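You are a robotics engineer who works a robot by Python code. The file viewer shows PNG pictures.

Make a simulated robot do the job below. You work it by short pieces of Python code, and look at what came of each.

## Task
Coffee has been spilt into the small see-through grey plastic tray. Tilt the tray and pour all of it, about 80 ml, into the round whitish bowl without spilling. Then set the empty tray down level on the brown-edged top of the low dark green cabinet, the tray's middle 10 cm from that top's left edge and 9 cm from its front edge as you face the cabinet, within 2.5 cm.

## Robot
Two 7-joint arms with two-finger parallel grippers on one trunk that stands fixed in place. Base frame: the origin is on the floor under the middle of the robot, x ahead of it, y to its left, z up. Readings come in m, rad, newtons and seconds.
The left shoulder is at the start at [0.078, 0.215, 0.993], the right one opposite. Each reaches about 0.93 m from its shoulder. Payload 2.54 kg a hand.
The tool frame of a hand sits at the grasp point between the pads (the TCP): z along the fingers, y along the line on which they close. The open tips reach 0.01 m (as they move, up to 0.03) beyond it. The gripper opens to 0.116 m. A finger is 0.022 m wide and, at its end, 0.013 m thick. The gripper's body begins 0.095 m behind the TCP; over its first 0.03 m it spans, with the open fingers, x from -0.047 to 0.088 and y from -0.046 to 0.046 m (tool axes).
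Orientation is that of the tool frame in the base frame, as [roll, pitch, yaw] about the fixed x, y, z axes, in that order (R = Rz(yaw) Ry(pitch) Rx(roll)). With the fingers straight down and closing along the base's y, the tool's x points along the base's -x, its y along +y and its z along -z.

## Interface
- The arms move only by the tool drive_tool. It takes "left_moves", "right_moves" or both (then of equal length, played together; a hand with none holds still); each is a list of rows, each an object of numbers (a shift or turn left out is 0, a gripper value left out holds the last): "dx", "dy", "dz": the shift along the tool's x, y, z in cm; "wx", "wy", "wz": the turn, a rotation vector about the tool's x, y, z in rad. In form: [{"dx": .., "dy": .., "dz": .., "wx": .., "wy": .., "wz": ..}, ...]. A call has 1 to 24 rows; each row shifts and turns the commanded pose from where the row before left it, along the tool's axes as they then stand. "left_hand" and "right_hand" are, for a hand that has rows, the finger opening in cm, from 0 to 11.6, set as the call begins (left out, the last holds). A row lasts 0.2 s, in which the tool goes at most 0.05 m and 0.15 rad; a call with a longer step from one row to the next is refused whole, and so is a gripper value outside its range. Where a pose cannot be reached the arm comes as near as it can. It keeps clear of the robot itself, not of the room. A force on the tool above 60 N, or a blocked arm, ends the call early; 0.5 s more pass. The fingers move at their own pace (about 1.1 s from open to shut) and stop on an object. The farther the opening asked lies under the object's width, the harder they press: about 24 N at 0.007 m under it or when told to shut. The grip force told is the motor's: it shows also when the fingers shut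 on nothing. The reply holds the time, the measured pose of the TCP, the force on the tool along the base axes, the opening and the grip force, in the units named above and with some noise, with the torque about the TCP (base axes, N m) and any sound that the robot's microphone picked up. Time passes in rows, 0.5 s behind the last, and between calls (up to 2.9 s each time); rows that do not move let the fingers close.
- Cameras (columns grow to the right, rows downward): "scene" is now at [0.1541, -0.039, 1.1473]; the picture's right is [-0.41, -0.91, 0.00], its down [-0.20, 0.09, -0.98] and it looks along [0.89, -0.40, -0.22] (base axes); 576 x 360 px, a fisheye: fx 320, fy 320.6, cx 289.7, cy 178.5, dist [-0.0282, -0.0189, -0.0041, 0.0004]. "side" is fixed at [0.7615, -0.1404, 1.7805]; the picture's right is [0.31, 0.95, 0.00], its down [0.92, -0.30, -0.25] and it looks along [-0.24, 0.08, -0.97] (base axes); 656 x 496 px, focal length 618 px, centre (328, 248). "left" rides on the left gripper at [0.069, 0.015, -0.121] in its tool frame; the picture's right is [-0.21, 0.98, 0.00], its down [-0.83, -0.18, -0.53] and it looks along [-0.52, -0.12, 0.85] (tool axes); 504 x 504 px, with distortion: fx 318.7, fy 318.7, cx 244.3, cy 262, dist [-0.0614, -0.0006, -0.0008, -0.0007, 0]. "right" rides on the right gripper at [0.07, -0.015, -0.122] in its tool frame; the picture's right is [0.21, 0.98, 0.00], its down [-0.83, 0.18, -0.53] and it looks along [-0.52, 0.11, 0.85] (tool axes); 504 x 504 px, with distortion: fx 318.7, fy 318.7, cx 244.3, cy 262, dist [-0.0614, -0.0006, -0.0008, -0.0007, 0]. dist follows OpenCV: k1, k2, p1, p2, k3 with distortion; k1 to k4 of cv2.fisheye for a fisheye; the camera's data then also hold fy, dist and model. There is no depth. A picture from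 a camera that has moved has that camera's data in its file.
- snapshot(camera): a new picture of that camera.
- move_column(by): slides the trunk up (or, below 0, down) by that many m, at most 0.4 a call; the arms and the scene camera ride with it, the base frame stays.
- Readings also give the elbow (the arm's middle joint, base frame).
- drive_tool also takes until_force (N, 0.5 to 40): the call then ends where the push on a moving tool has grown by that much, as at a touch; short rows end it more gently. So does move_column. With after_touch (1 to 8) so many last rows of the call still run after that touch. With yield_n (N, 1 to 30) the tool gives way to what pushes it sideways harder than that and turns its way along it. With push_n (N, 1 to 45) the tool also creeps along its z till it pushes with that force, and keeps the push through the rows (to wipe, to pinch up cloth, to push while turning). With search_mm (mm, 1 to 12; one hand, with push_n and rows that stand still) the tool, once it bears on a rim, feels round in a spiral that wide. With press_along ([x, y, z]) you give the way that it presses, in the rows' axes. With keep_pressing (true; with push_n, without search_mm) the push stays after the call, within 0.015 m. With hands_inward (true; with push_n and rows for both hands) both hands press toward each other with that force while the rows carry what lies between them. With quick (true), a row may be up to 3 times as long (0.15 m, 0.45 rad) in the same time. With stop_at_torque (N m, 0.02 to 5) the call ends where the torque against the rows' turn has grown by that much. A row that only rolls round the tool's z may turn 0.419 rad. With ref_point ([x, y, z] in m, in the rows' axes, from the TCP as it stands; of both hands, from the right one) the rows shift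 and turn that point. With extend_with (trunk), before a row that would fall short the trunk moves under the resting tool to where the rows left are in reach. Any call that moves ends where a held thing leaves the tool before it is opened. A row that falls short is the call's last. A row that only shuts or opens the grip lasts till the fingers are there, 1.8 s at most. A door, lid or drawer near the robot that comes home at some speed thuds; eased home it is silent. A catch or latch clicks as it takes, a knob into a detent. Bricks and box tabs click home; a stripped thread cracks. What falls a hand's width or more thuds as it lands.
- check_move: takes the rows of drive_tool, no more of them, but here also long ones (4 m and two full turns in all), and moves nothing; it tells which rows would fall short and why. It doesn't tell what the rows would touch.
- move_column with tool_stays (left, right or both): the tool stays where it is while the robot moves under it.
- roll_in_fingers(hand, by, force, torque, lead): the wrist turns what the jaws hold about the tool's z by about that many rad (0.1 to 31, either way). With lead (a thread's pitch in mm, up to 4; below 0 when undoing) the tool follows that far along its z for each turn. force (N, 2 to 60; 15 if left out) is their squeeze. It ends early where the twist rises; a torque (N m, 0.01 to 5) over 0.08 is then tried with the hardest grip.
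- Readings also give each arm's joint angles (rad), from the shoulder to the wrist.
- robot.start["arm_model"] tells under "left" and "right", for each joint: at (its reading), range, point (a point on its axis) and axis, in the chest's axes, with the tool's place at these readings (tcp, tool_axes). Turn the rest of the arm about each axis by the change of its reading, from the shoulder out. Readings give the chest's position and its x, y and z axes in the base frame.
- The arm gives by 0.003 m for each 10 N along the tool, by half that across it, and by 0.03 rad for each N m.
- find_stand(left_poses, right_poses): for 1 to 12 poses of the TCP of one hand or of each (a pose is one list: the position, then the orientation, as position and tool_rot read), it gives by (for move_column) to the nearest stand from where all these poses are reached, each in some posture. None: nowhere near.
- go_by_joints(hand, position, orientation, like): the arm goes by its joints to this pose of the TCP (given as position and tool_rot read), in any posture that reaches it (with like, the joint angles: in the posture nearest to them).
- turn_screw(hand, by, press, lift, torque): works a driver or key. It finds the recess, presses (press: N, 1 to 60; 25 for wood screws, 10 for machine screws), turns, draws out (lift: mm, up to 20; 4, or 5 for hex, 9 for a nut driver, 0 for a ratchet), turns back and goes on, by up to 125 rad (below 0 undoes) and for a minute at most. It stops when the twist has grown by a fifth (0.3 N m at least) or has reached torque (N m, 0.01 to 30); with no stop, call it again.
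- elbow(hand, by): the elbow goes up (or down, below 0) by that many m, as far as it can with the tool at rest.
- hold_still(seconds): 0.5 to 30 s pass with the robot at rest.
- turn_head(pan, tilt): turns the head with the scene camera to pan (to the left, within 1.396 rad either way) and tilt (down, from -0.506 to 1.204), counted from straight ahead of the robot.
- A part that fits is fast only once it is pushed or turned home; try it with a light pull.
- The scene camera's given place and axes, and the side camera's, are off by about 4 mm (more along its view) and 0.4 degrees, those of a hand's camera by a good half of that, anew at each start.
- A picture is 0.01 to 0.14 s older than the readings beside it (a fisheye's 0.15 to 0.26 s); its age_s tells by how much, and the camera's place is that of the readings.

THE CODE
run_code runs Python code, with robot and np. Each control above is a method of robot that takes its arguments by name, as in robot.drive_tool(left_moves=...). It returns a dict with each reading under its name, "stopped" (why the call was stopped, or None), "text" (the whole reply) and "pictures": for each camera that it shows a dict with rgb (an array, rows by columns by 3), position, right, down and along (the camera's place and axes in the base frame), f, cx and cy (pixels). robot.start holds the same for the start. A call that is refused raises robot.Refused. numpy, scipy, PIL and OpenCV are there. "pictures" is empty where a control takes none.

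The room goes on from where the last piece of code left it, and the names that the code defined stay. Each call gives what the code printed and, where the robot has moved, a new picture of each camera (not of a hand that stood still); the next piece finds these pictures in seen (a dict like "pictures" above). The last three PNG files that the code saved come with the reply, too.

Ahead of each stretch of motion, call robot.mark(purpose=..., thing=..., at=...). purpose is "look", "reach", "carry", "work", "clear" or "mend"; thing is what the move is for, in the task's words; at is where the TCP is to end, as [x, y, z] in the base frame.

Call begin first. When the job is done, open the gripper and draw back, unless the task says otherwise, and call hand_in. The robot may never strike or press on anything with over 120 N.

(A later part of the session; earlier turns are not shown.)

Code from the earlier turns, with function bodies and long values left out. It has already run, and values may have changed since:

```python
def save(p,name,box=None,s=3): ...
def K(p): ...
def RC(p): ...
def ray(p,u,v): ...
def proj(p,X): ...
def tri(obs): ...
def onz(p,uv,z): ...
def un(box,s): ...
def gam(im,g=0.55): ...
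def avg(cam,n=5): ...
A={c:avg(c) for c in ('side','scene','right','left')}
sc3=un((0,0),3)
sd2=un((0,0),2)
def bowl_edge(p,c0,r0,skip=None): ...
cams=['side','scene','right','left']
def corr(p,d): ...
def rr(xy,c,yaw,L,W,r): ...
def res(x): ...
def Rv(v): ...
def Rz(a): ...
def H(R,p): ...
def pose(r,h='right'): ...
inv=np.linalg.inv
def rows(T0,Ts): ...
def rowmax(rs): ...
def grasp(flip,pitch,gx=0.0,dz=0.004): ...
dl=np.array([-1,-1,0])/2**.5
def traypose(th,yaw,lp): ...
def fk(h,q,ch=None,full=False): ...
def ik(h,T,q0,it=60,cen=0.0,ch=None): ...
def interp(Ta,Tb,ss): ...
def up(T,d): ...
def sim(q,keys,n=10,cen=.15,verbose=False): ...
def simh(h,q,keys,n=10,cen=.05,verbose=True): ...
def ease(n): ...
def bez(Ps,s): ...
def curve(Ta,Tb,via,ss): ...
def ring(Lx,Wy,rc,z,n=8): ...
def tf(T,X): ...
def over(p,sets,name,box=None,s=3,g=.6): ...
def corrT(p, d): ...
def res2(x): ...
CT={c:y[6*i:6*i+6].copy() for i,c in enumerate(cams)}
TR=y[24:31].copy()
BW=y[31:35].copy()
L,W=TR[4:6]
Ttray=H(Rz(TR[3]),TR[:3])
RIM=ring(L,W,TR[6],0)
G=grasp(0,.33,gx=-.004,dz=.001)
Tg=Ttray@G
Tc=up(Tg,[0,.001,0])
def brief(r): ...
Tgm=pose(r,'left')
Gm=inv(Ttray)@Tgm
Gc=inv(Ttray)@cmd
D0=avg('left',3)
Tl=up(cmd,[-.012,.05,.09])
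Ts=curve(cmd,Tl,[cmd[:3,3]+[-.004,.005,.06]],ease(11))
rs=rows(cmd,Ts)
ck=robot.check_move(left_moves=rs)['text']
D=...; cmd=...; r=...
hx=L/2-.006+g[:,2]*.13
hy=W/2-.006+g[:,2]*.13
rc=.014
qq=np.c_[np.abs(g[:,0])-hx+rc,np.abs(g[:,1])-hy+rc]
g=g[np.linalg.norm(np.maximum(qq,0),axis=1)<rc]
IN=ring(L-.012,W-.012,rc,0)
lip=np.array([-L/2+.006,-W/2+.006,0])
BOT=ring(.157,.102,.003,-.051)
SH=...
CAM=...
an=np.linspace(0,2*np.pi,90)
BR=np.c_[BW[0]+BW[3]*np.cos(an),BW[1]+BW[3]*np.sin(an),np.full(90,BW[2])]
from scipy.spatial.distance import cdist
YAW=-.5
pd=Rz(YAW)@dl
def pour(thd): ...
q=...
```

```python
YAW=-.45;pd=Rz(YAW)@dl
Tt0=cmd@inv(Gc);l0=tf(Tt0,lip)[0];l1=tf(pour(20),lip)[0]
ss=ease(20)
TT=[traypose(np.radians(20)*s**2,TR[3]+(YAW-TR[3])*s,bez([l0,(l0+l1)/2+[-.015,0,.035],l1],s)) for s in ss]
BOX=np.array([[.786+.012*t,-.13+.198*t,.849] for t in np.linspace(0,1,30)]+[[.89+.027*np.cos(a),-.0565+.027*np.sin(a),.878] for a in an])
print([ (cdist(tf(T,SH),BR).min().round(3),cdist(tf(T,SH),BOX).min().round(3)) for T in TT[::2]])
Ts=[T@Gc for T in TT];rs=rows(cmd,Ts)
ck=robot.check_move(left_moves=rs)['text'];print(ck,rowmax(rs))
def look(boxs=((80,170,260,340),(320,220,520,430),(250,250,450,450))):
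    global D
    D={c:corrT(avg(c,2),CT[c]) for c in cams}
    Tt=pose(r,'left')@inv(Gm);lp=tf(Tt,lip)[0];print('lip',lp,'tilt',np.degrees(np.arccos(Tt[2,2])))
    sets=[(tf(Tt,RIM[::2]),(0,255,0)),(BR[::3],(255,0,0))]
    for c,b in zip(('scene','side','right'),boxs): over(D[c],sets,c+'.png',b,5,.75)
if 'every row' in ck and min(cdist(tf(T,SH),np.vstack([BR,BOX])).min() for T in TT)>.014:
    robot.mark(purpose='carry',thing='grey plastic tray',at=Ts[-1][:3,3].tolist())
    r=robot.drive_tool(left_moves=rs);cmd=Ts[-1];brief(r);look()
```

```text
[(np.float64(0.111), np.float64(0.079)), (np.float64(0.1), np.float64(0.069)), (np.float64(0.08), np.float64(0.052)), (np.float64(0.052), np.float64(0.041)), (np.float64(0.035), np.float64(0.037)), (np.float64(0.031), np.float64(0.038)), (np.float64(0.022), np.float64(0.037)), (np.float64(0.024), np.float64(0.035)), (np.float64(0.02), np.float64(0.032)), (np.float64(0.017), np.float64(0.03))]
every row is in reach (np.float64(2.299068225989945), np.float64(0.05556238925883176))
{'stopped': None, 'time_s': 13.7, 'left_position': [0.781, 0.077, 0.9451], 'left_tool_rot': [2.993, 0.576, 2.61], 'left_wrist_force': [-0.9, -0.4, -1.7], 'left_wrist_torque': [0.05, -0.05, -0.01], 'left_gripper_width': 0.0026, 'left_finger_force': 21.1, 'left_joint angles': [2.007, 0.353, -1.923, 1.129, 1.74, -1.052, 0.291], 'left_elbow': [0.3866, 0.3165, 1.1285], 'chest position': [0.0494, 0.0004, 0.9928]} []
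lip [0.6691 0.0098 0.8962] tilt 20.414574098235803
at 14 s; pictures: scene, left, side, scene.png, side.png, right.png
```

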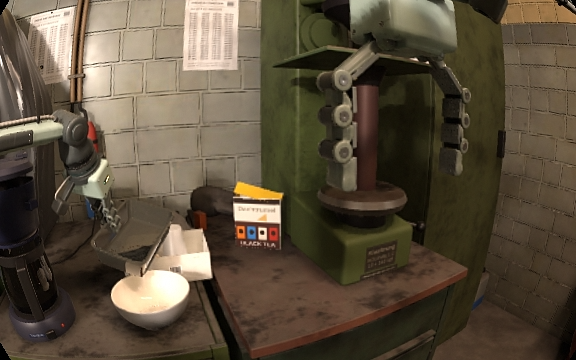

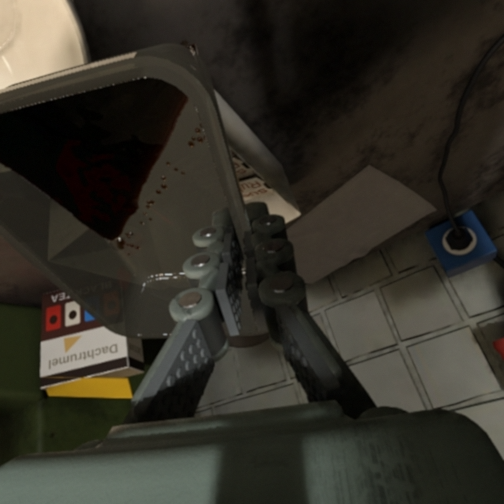

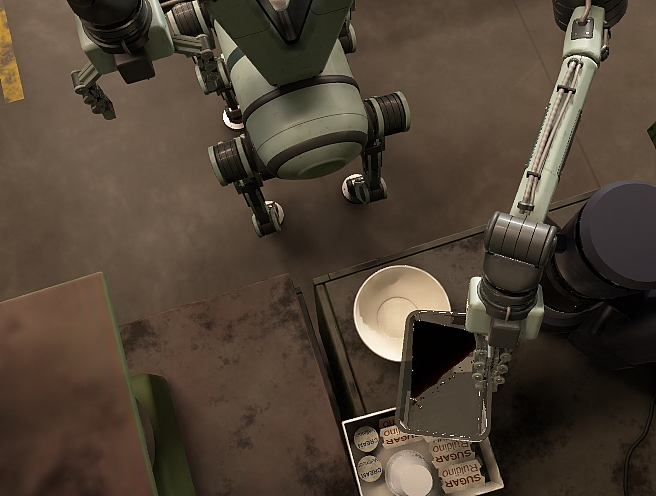

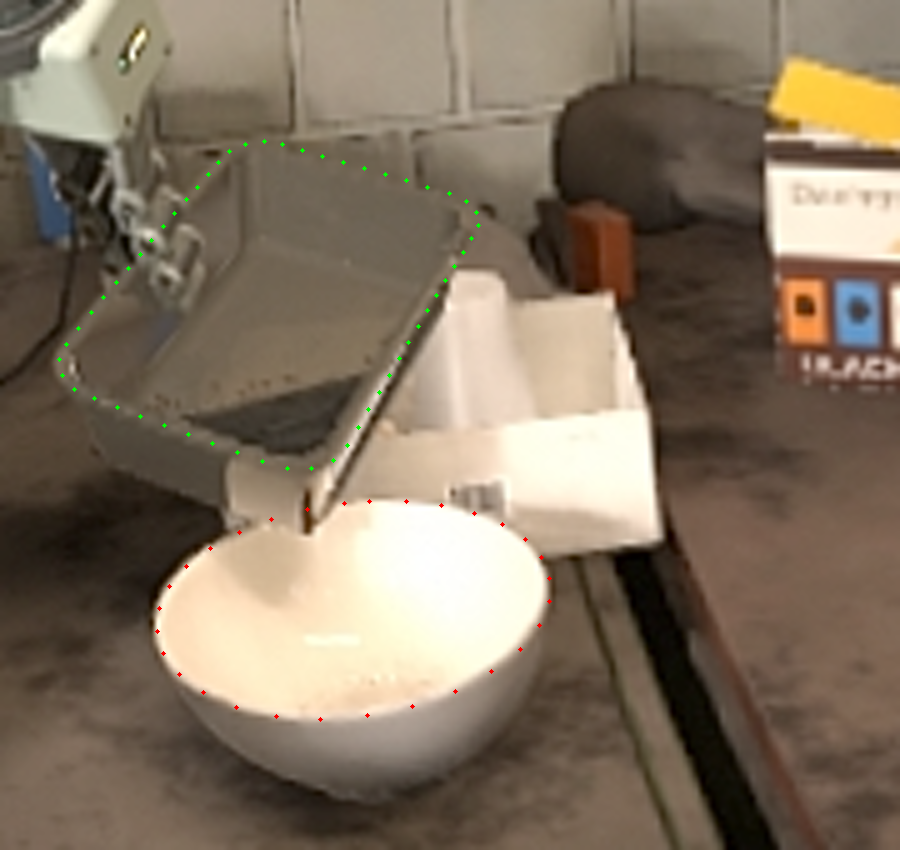

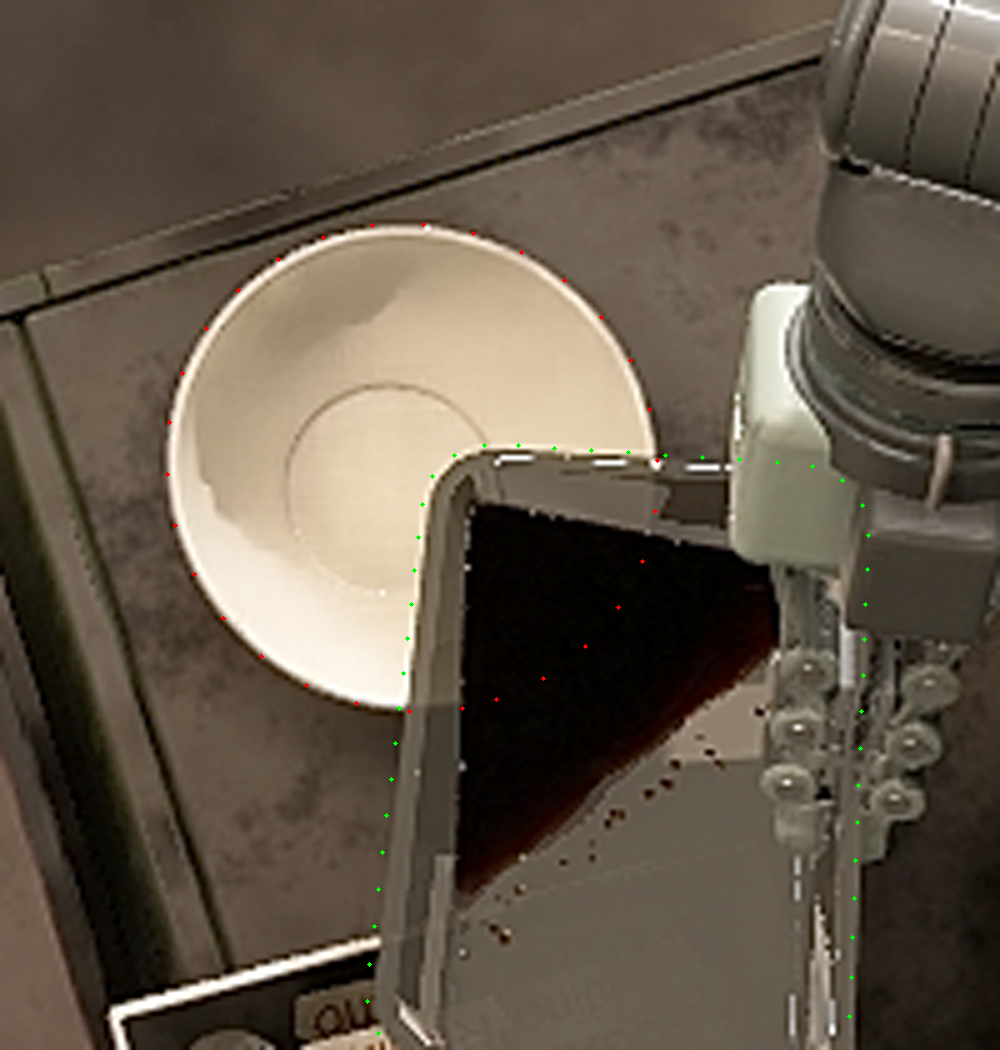

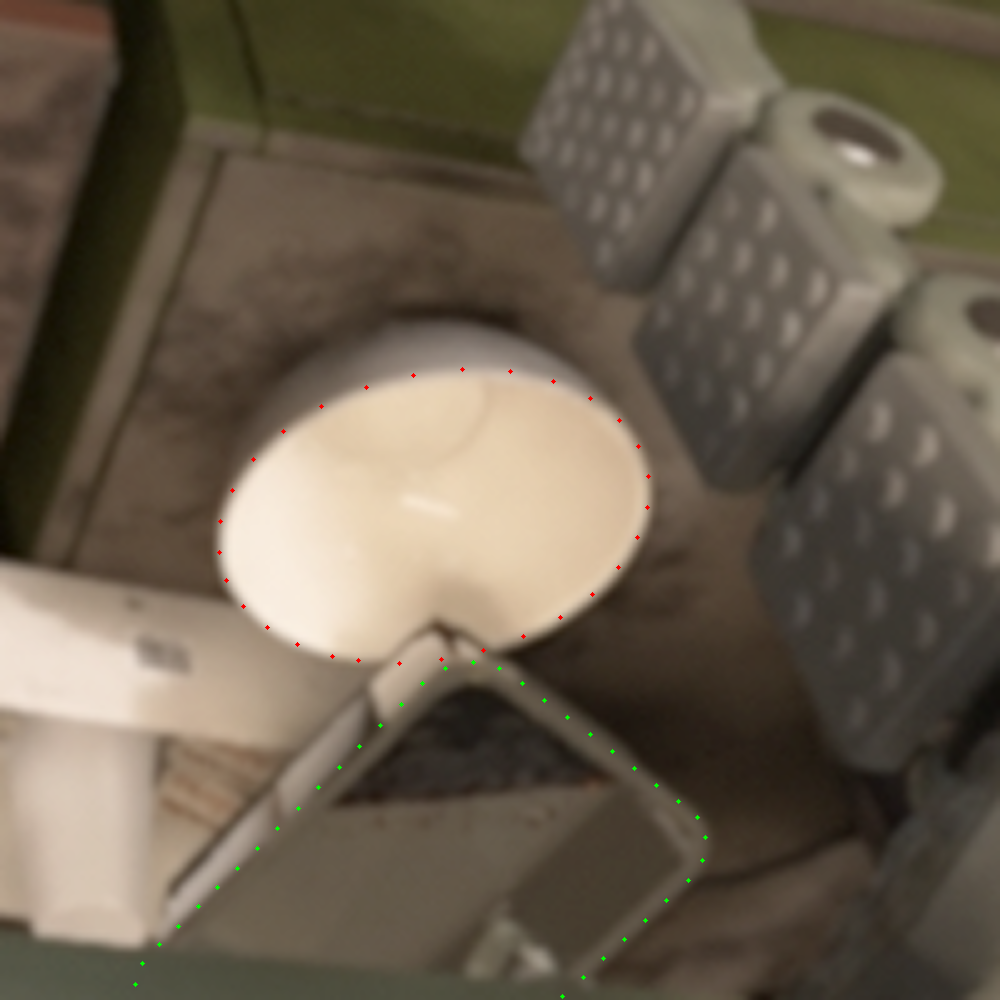

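```python
ths=np.interp(np.arange(1,25),[0,1,6,16,24],[20,21,31,42,55])
Ts=[up(pour(t),pd*.003*min(1,(t-20)/10))@Gc for t in ths];rs=rows(cmd,Ts)
ck=robot.check_move(left_moves=rs)['text'];print(ck,rowmax(rs))
if 'every row' in ck:
    robot.mark(purpose='work',thing='coffee into the whitish bowl',at=(pour(100)@Gc)[:3,3].tolist())
    r=robot.drive_tool(left_moves=rs);cmd=Ts[-1];brief(r);look()
```

```text
every row is in reach (np.float64(0.3578856737424677), np.float64(0.03490658503988676))
{'stopped': None, 'time_s': 20.3, 'left_position': [0.7322, 0.06, 0.9818], 'left_tool_rot': [2.262, 0.86, 2.112], 'left_wrist_force': [-0.1, -0.3, -1.1], 'left_wrist_torque': [0.05, 0.0, -0.01], 'left_gripper_width': 0.0026, 'left_finger_force': 21.2, 'left_joint angles': [2.211, 0.412, -2.145, 1.749, 0.853, -0.976, 1.112], 'left_elbow': [0.3458, 0.3404, 1.1821], 'chest position': [0.0493, 0.0003, 0.9923]} []
lip [0.6684 0.0095 0.8686] tilt 55.31438197660559
at 21 s; pictures: scene, left, side, scene.png, side.png, right.png
```

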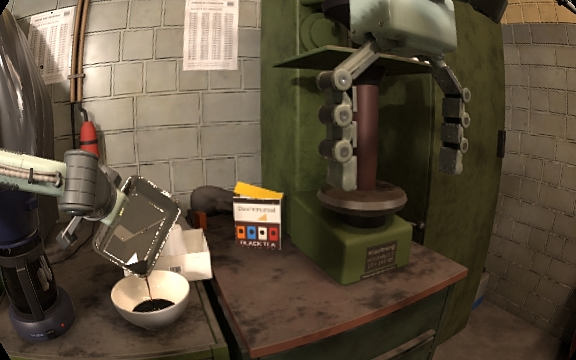

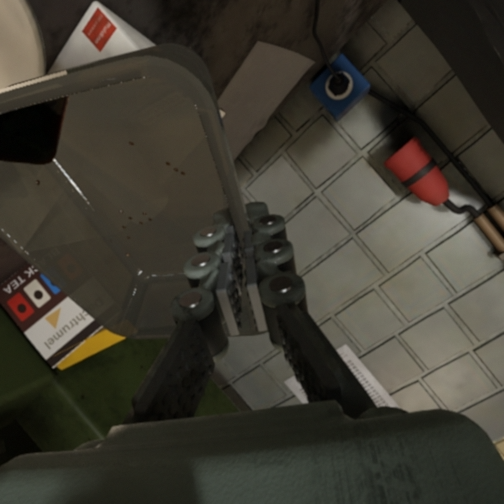

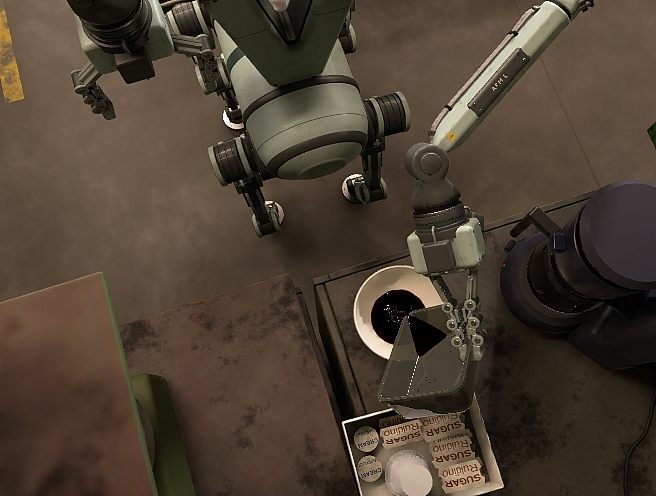

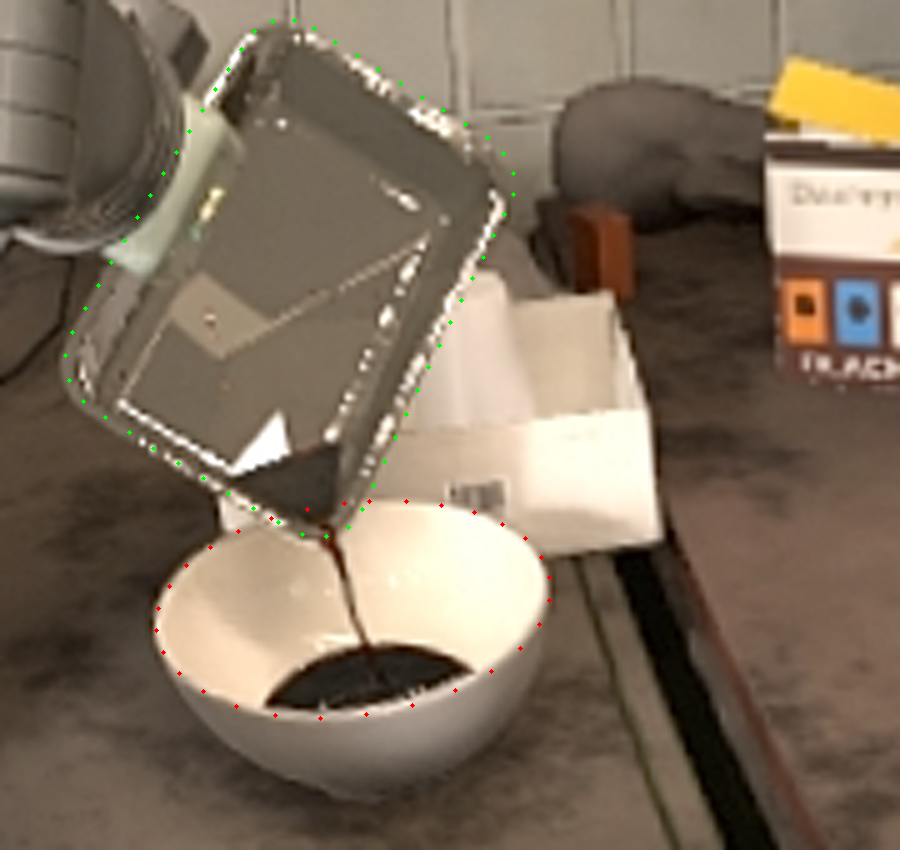

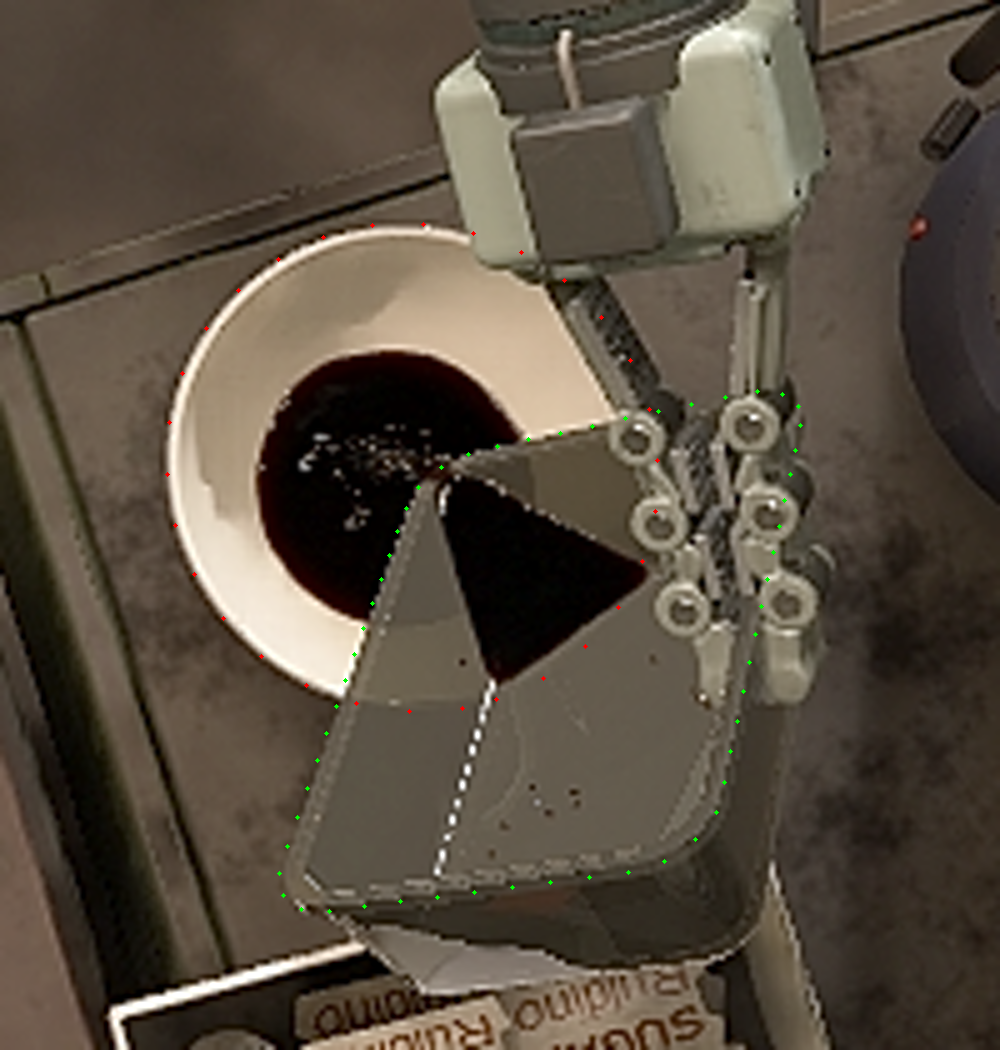

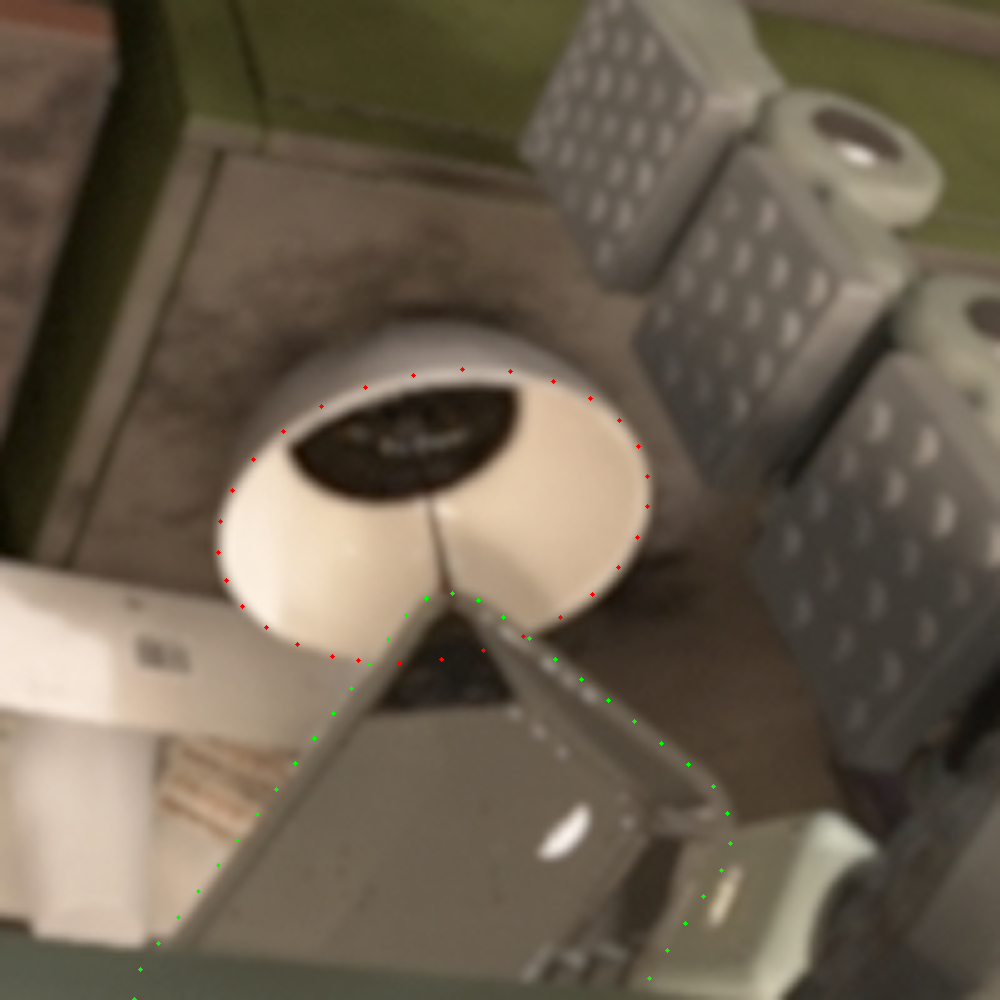

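```python
ths=np.interp(np.arange(1,19),[0,2,15,17,18],[55,58.5,95.5,99.2,100])
Ts=[up(pour(t),pd*.003)@Gc for t in ths];rs=rows(cmd,Ts)
ck=robot.check_move(left_moves=rs)['text'];print(ck,rowmax(rs),cdist(tf(Ts[-1],CAM),BR).min())
if 'every row' in ck:
    r=robot.drive_tool(left_moves=rs);cmd=Ts[-1];brief(r)
    r=robot.hold_still(seconds=2.5);look()
```

```text
every row is in reach (np.float64(0.7413519117909974), np.float64(0.04967475563368515)) 0.0708826833548374
{'stopped': None, 'time_s': 27.8, 'left_position': [0.6336, 0.0241, 0.9937], 'left_tool_rot': [1.161, 0.686, 1.304], 'left_wrist_force': [0.8, 0.3, -0.6], 'left_wrist_torque': [0.02, -0.01, -0.02], 'left_gripper_width': 0.0026, 'left_finger_force': 20.8, 'left_joint angles': [2.004, 0.284, -2.234, 2.065, -0.077, -1.766, 1.349], 'left_elbow': [0.3904, 0.298, 1.1228], 'chest position': [0.0493, 0.0003, 0.9927]} []
lip [0.6666 0.0067 0.8594] tilt 100.19326236319691
at 30 s; pictures: scene, left, side, scene.png, side.png, right.png
```

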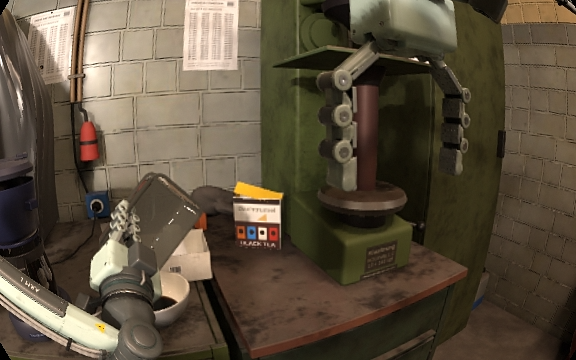

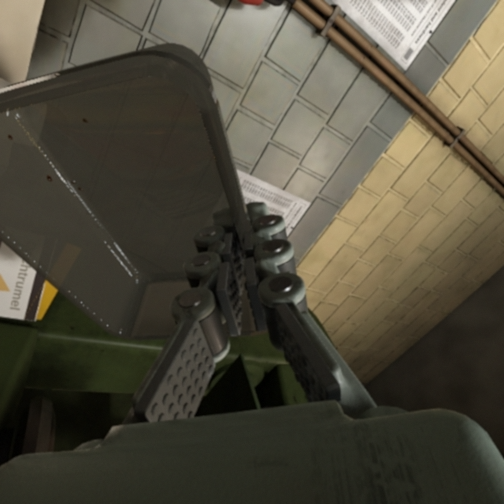

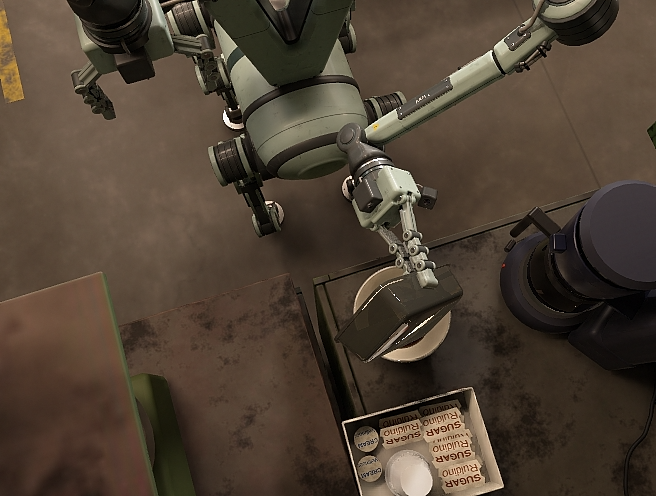

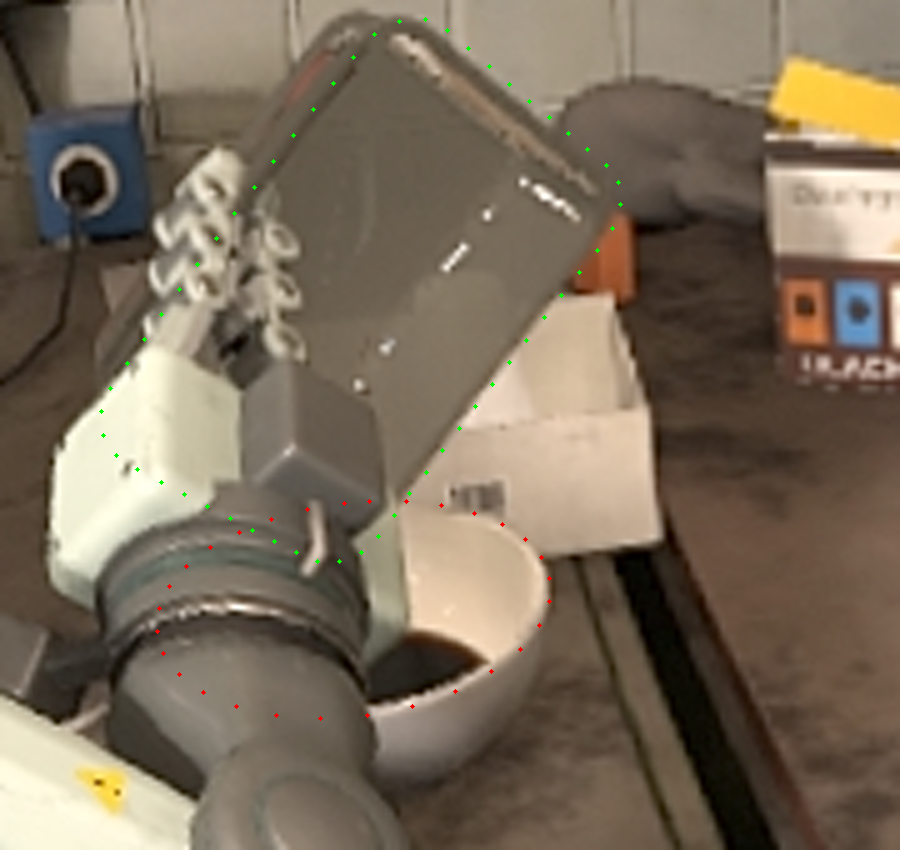

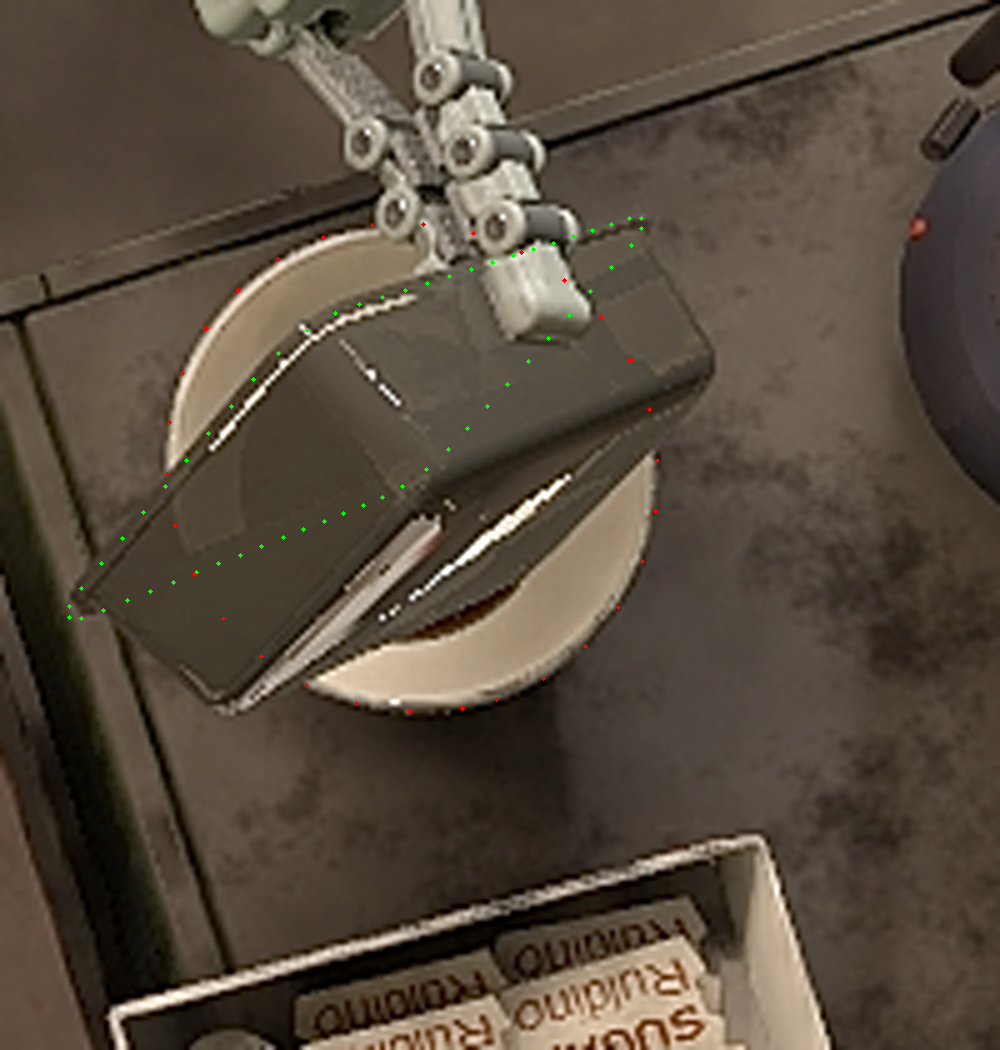

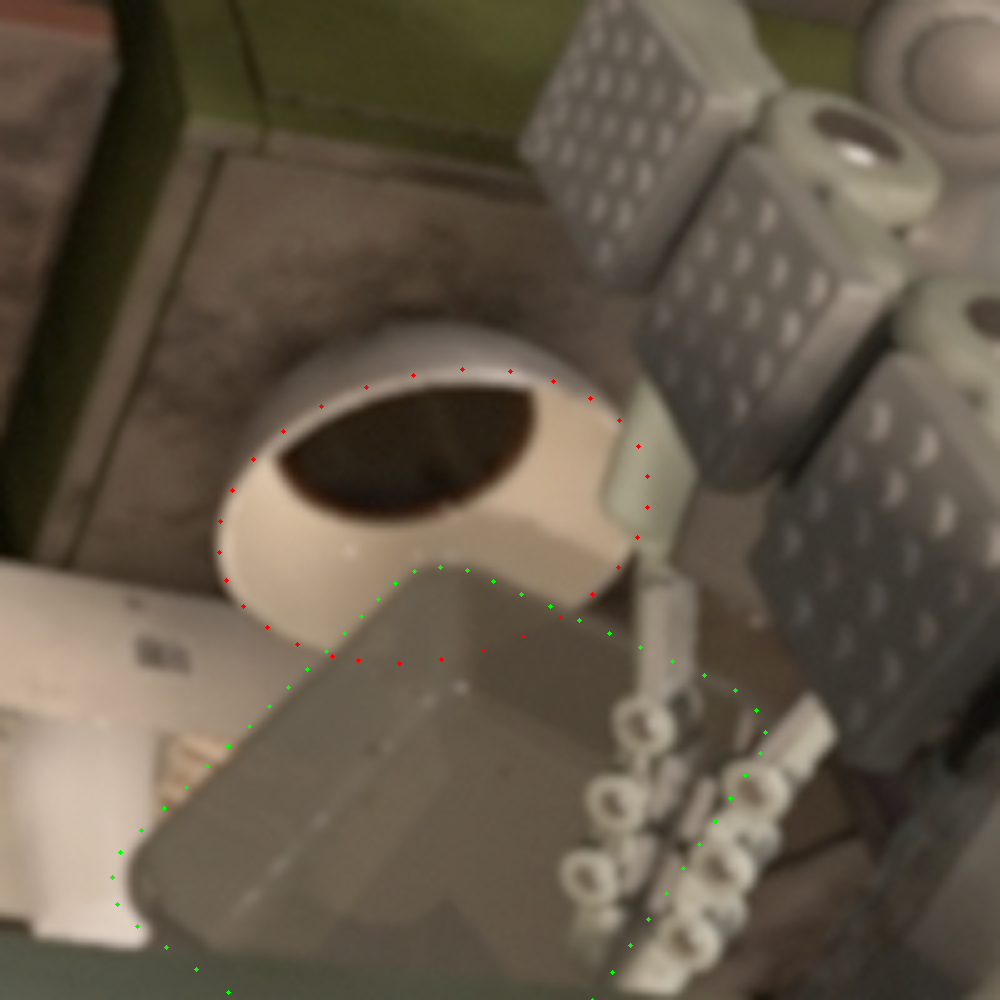

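```python
Tplace=H(np.eye(3),[.625,-.240,TR[2]])
Tt0=cmd@inv(Gc);l0=tf(Tt0,lip)[0];l1=tf(up(Tplace,[0,0,.015]),lip)[0]
def sm(t): t=np.clip(t,0,1);return t*t*(3-2*t)
tt=np.arange(1,25)/24
TT=[traypose(np.radians(100)*(1-sm(t/.85)),YAW*(1-sm((t-.15)/.75)),bez([l0,l0+[-.01,-.02,.075],l1+[.0,.03,.115],l1],sm((t-.06)/.94))) for t in tt]
Ts=[T@Gc for T in TT];rs=rows(cmd,Ts);q=np.array(r['left_joint angles'])
RH=np.array([[.34,-.15,z] for z in (1.09,1.13,1.17)]+[[.41,-.18,1.22]])
cl=[]
for T,E in zip(TT,Ts):
    q,e=ik('left',E,q,it=200);_,ps,_=fk('left',q,full=True);fa=ps[3]+(ps[5]-ps[3])*np.linspace(0,1,30)[:,None]
    cl.append(cdist(tf(T,SH),np.vstack([BR,BOX])).min())
    print(round(np.degrees(np.arccos(min(1,T[2,2])))),tf(T,lip)[0].round(3),E[:3,3].round(3),round(cl[-1],3),tf(T,SH)[:,2].min().round(3),cdist(fa,RH).min().round(3))
ck=robot.check_move(left_moves=rs)['text'];print(ck,rowmax(rs))
if 'every row' in ck and min(cl)>.015 and rowmax(rs)[0]<5 and rowmax(rs)[1]<.15:
    robot.mark(purpose='carry',thing='empty tray',at=(Tplace@Gc)[:3,3].tolist())
    r=robot.drive_tool(left_moves=rs);cmd=Ts[-1];brief(r);look(((180,200,360,360),(130,250,350,460),(130,220,330,420)))
```

```text
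99 [0.664 0.009 0.86 ] [0.634 0.025 0.996] 0.038 0.859 0.249
97 [0.664 0.009 0.86 ] [0.638 0.026 0.997] 0.036 0.86 0.245
94 [0.664 0.008 0.863] [0.645 0.028 1.   ] 0.036 0.863 0.237
90 [0.663 0.006 0.867] [0.653 0.029 1.005] 0.038 0.867 0.227
85 [0.661 0.002 0.874] [0.663 0.029 1.012] 0.041 0.874 0.216
79 [ 0.658 -0.005  0.882] [0.672 0.027 1.017] 0.045 0.88 0.205
73 [ 0.653 -0.015  0.89 ] [0.681 0.023 1.022] 0.051 0.883 0.196
66 [ 0.647 -0.029  0.898] [0.688 0.016 1.025] 0.054 0.885 0.192
59 [ 0.639 -0.047  0.906] [0.693 0.006 1.025] 0.053 0.887 0.192
51 [ 0.63  -0.069  0.913] [ 0.694 -0.008  1.022] 0.046 0.888 0.191
44 [ 0.619 -0.093  0.919] [ 0.693 -0.024  1.016] 0.042 0.888 0.177
37 [ 0.607 -0.12   0.922] [ 0.689 -0.042  1.006] 0.051 0.886 0.168
30 [ 0.596 -0.148  0.923] [ 0.682 -0.061  0.993] 0.059 0.883 0.163
23 [ 0.584 -0.175  0.921] [ 0.673 -0.082  0.977] 0.06 0.878 0.162
17 [ 0.574 -0.201  0.917] [ 0.663 -0.102  0.959] 0.06 0.871 0.163
12 [ 0.564 -0.225  0.911] [ 0.653 -0.12   0.94 ] 0.067 0.863 0.167
7 [ 0.557 -0.245  0.902] [ 0.644 -0.137  0.921] 0.065 0.853 0.172
4 [ 0.551 -0.262  0.892] [ 0.635 -0.151  0.902] 0.074 0.842 0.179
1 [ 0.546 -0.275  0.881] [ 0.629 -0.161  0.885] 0.083 0.83 0.186
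0 [ 0.544 -0.284  0.87 ] [ 0.625 -0.169  0.871] 0.088 0.819 0.192
0 [ 0.542 -0.29   0.86 ] [ 0.622 -0.174  0.861] 0.091 0.809 0.193
0 [ 0.542 -0.293  0.851] [ 0.621 -0.178  0.852] 0.093 0.8 0.192
0 [ 0.541 -0.295  0.846] [ 0.621 -0.18   0.847] 0.094 0.795 0.192
0 [ 0.541 -0.296  0.844] [ 0.621 -0.18   0.845] 0.094 0.793 0.192
every row is in reach (np.float64(2.8484925912714085), np.float64(0.13291869193989556))
{'stopped': None, 'time_s': 35.4, 'left_position': [0.6189, -0.1808, 0.845], 'left_tool_rot': [-3.006, 0.33, -3.102], 'left_wrist_force': [-0.4, 0.5, 0.5], 'left_wrist_torque': [0.04, -0.02, 0.0], 'left_gripper_width': 0.0026, 'left_finger_force': 21.3, 'left_joint angles': [1.745, -0.086, -1.599, 1.171, 1.466, -1.381, 1.299], 'left_elbow': [0.4223, 0.164, 1.0504], 'chest position': [0.0493, 0.0003, 0.9922]} []
lip [ 0.5405 -0.296   0.8434] tilt 0.3803655395906516
at 35 s; pictures: scene, left, side, scene.png, side.png, right.png
```

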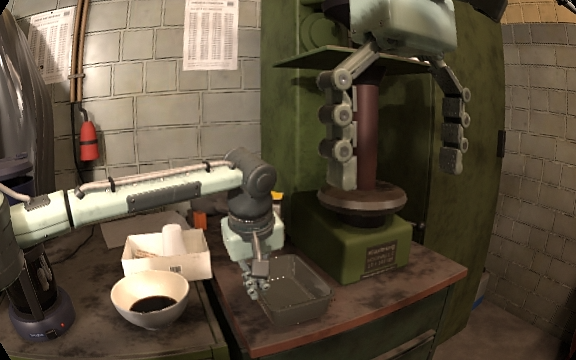

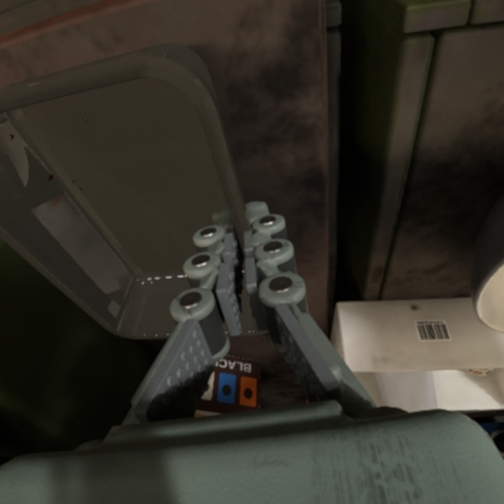

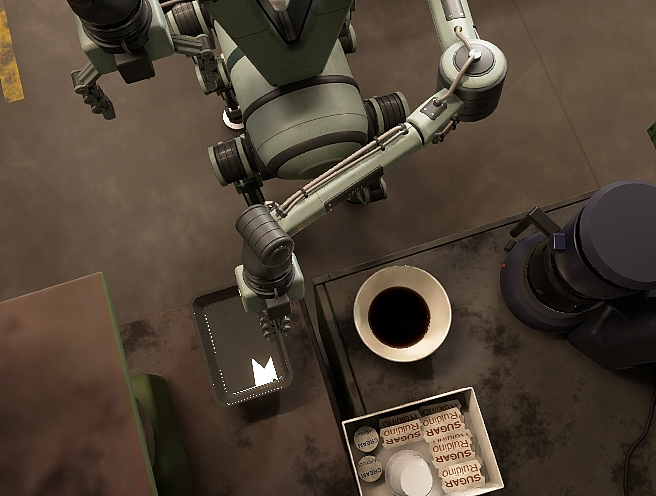

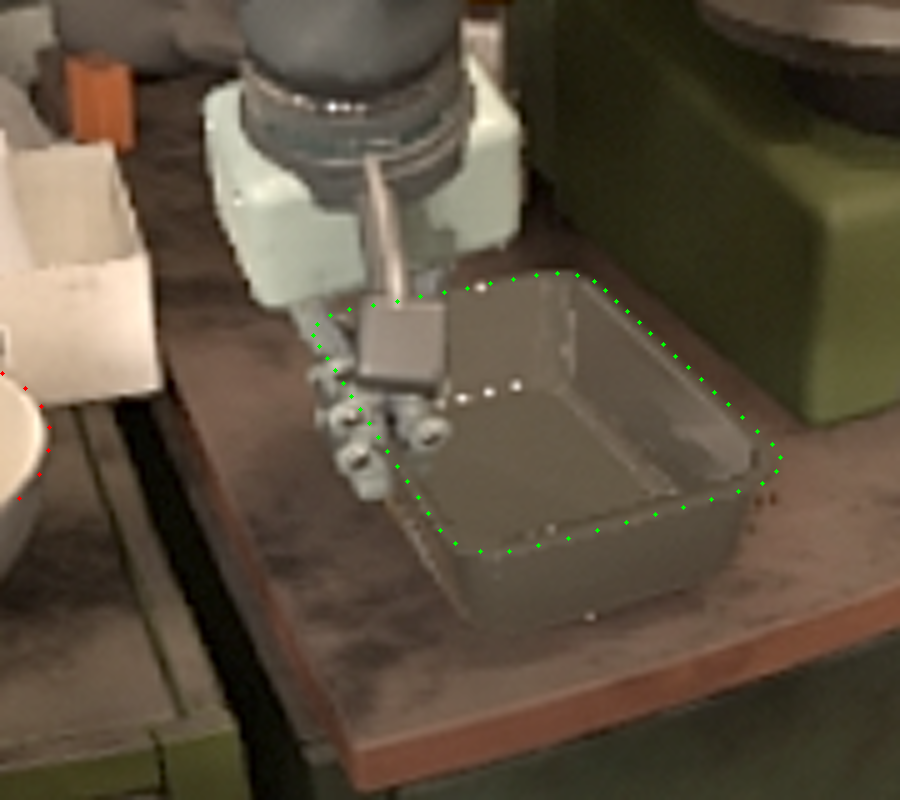

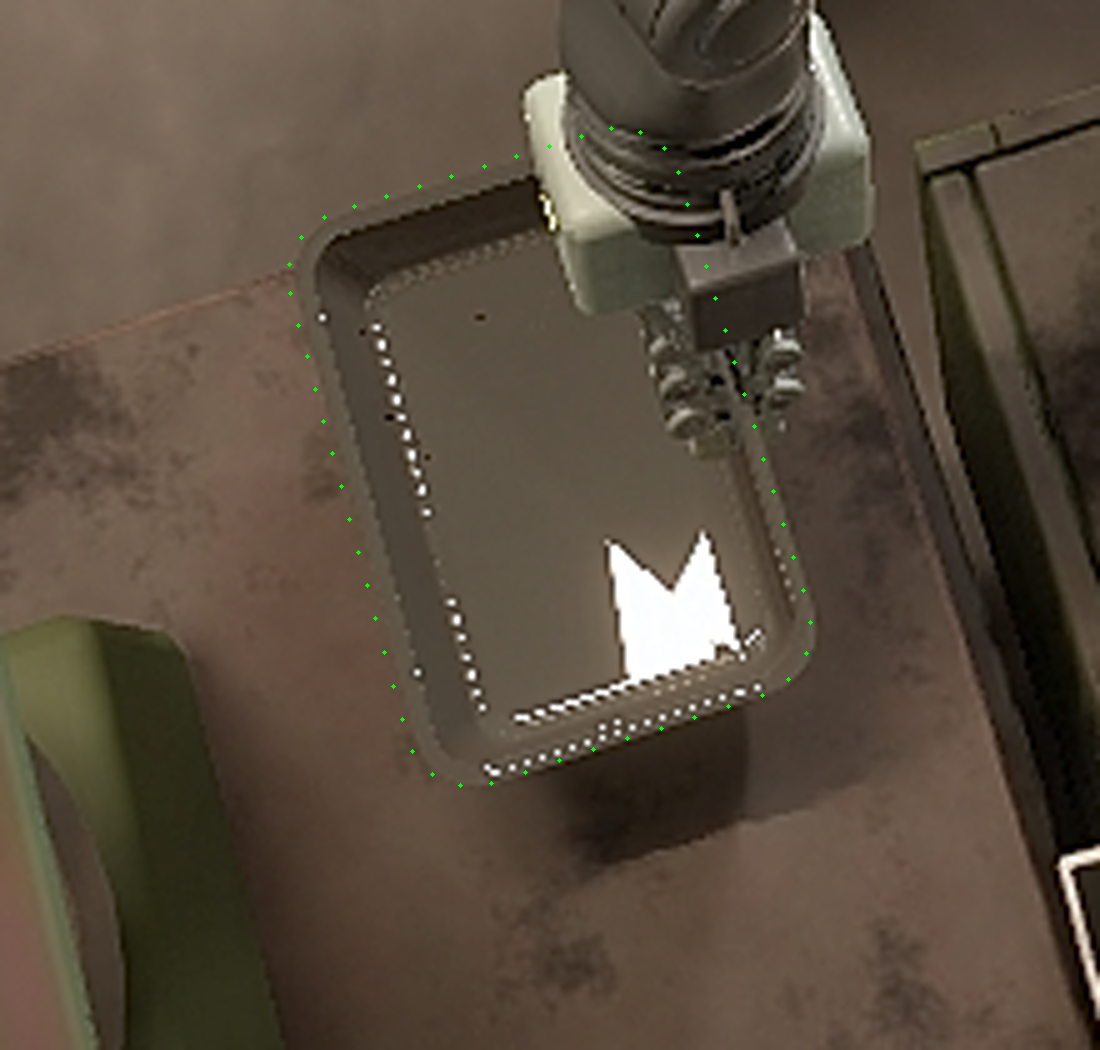

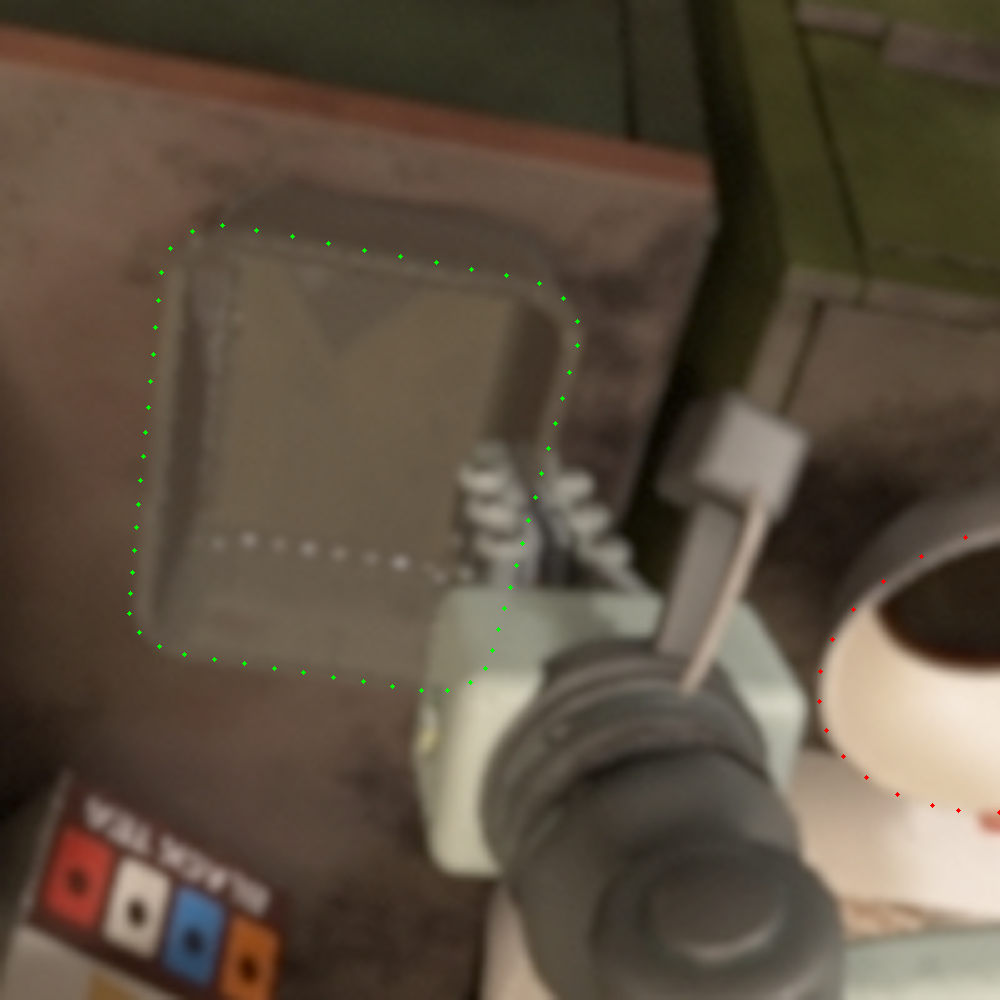

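```python
Ts=[up(cmd,[0,0,-d]) for d in (.004,.008,.0115,.0135,.015,.016,.017)];rs=rows(cmd,Ts)
r=robot.drive_tool(left_moves=rs,until_force=2.5);brief(r);print(r['text'].split('\n')[:3]);print(pose(r,'left')@inv(Gm))
```

```text
{'stopped': "stopped in row 7 (left hand): the force on the tool changed by as much as was asked; the commanded pose now lies on the row's line, as far along as the tool got", 'time_s': 37.7, 'left_position': [0.6206, -0.1796, 0.8307], 'left_tool_rot': [-3.006, 0.328, -3.102], 'left_wrist_force': [-0.4, 1.2, 1.1], 'left_wrist_torque': [0.02, 0.06, -0.01], 'left_gripper_width': 0.0026, 'left_finger_force': 20.5, 'left_joint angles': [1.721, -0.084, -1.609, 1.18, 1.447, -1.363, 1.306], 'left_elbow': [0.4188, 0.165, 1.0428], 'chest position': [0.0493, 0.0003, 0.9922]} []
['time_s: 37.7', 'left_position: [0.6206, -0.1796, 0.8307]', 'left_tool_rot: [-3.006, 0.328, -3.102]']
[[ 1.      0.0034 -0.0041  0.6259]
 [-0.0033  1.      0.0027 -0.2393]
 [ 0.0041 -0.0027  1.      0.8295]
 [ 0.      0.      0.      1.    ]]
at 38 s; pictures: scene, left, side
```

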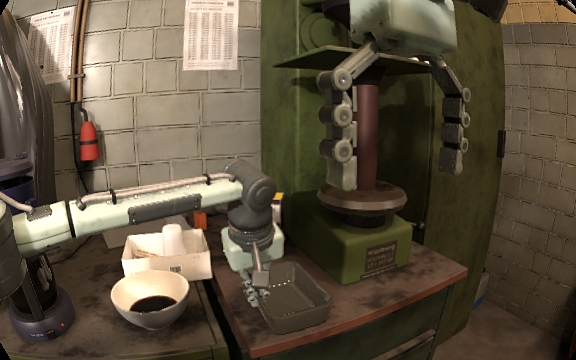

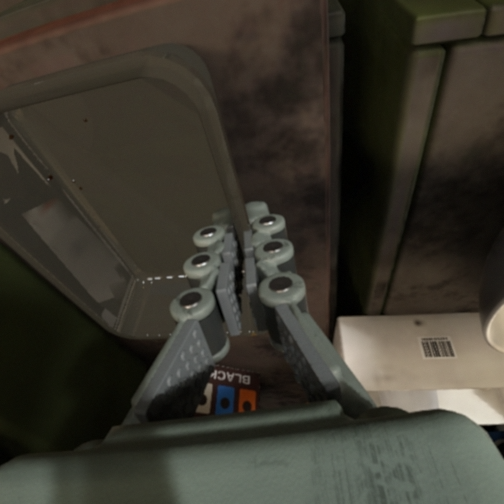

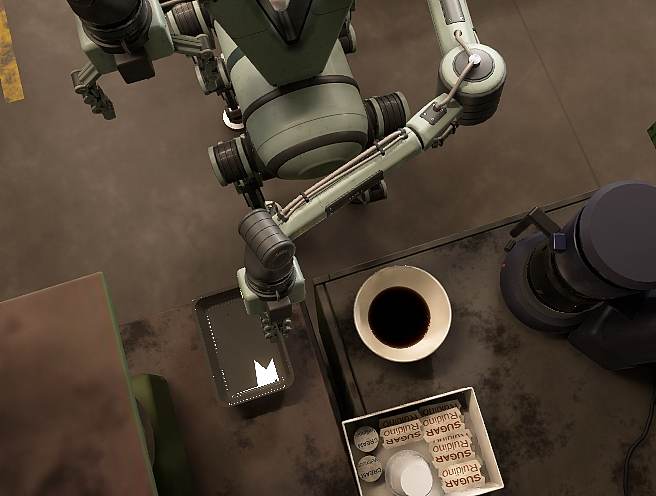

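```python
cmd=pose(r,'left');Te=H(cmd[:3,:3],[.55,-.07,.97])
robot.mark(purpose='clear',thing='empty tray',at=Te[:3,3].tolist())
r=robot.drive_tool(left_moves=[{}],left_hand=4.0);brief(r)
p=cmd[:3,3];zb=-cmd[:3,2]
Ts=curve(cmd,Te,[p+zb*.07,p+zb*.12],ease(11));rs=rows(cmd,Ts)
ck=robot.check_move(left_moves=rs)['text'];print(ck,rowmax(rs))
if 'every row' in ck and r['left_gripper_width']>.03:
    r=robot.drive_tool(left_moves=rs);cmd=Te;brief(r)
    D={c:corrT(avg(c,4),CT[c]) for c in cams}
    Tw=H(np.eye(3),[.622,-.24,TR[2]]);sets=[(tf(Tw,RIM[::2]),(0,255,0))]
    over(D['side'],sets,'side.png',(110,240,480,460),4,.7)
    over(D['scene'],sets,'scene.png',(90,210,380,360),5,.7)
    over(D['right'],sets,'right.png',(110,210,400,400),5,.7)
```

```text
{'stopped': None, 'time_s': 38.7, 'left_position': [0.6215, -0.1806, 0.8302], 'left_tool_rot': [-3.006, 0.328, -3.102], 'left_wrist_force': [0.0, 0.6, -0.1], 'left_wrist_torque': [0.03, 0.04, -0.02], 'left_gripper_width': 0.0399, 'left_finger_force': 0.0, 'left_joint angles': [1.721, -0.086, -1.609, 1.175, 1.447, -1.363, 1.302], 'left_elbow': [0.4219, 0.1655, 1.0447], 'chest position': [0.0493, 0.0003, 0.9922]} []
every row is in reach (np.float64(2.6397528900008687), np.float64(1.8237017476735037e-17))
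{'stopped': None, 'time_s': 41.4, 'left_position': [0.5491, -0.0723, 0.9697], 'left_tool_rot': [-3.006, 0.328, -3.102], 'left_wrist_force': [-0.1, -0.5, -0.1], 'left_wrist_torque': [-0.02, 0.02, -0.01], 'left_gripper_width': 0.0399, 'left_finger_force': 0.1, 'left_joint angles': [1.927, 0.246, -1.436, 1.59, 1.623, -1.59, 1.388], 'left_elbow': [0.3969, 0.2806, 1.1171], 'chest position': [0.0484, -0.0009, 0.9908]} []
at 41 s; pictures: scene, left, side, side.png, scene.png, right.png
```

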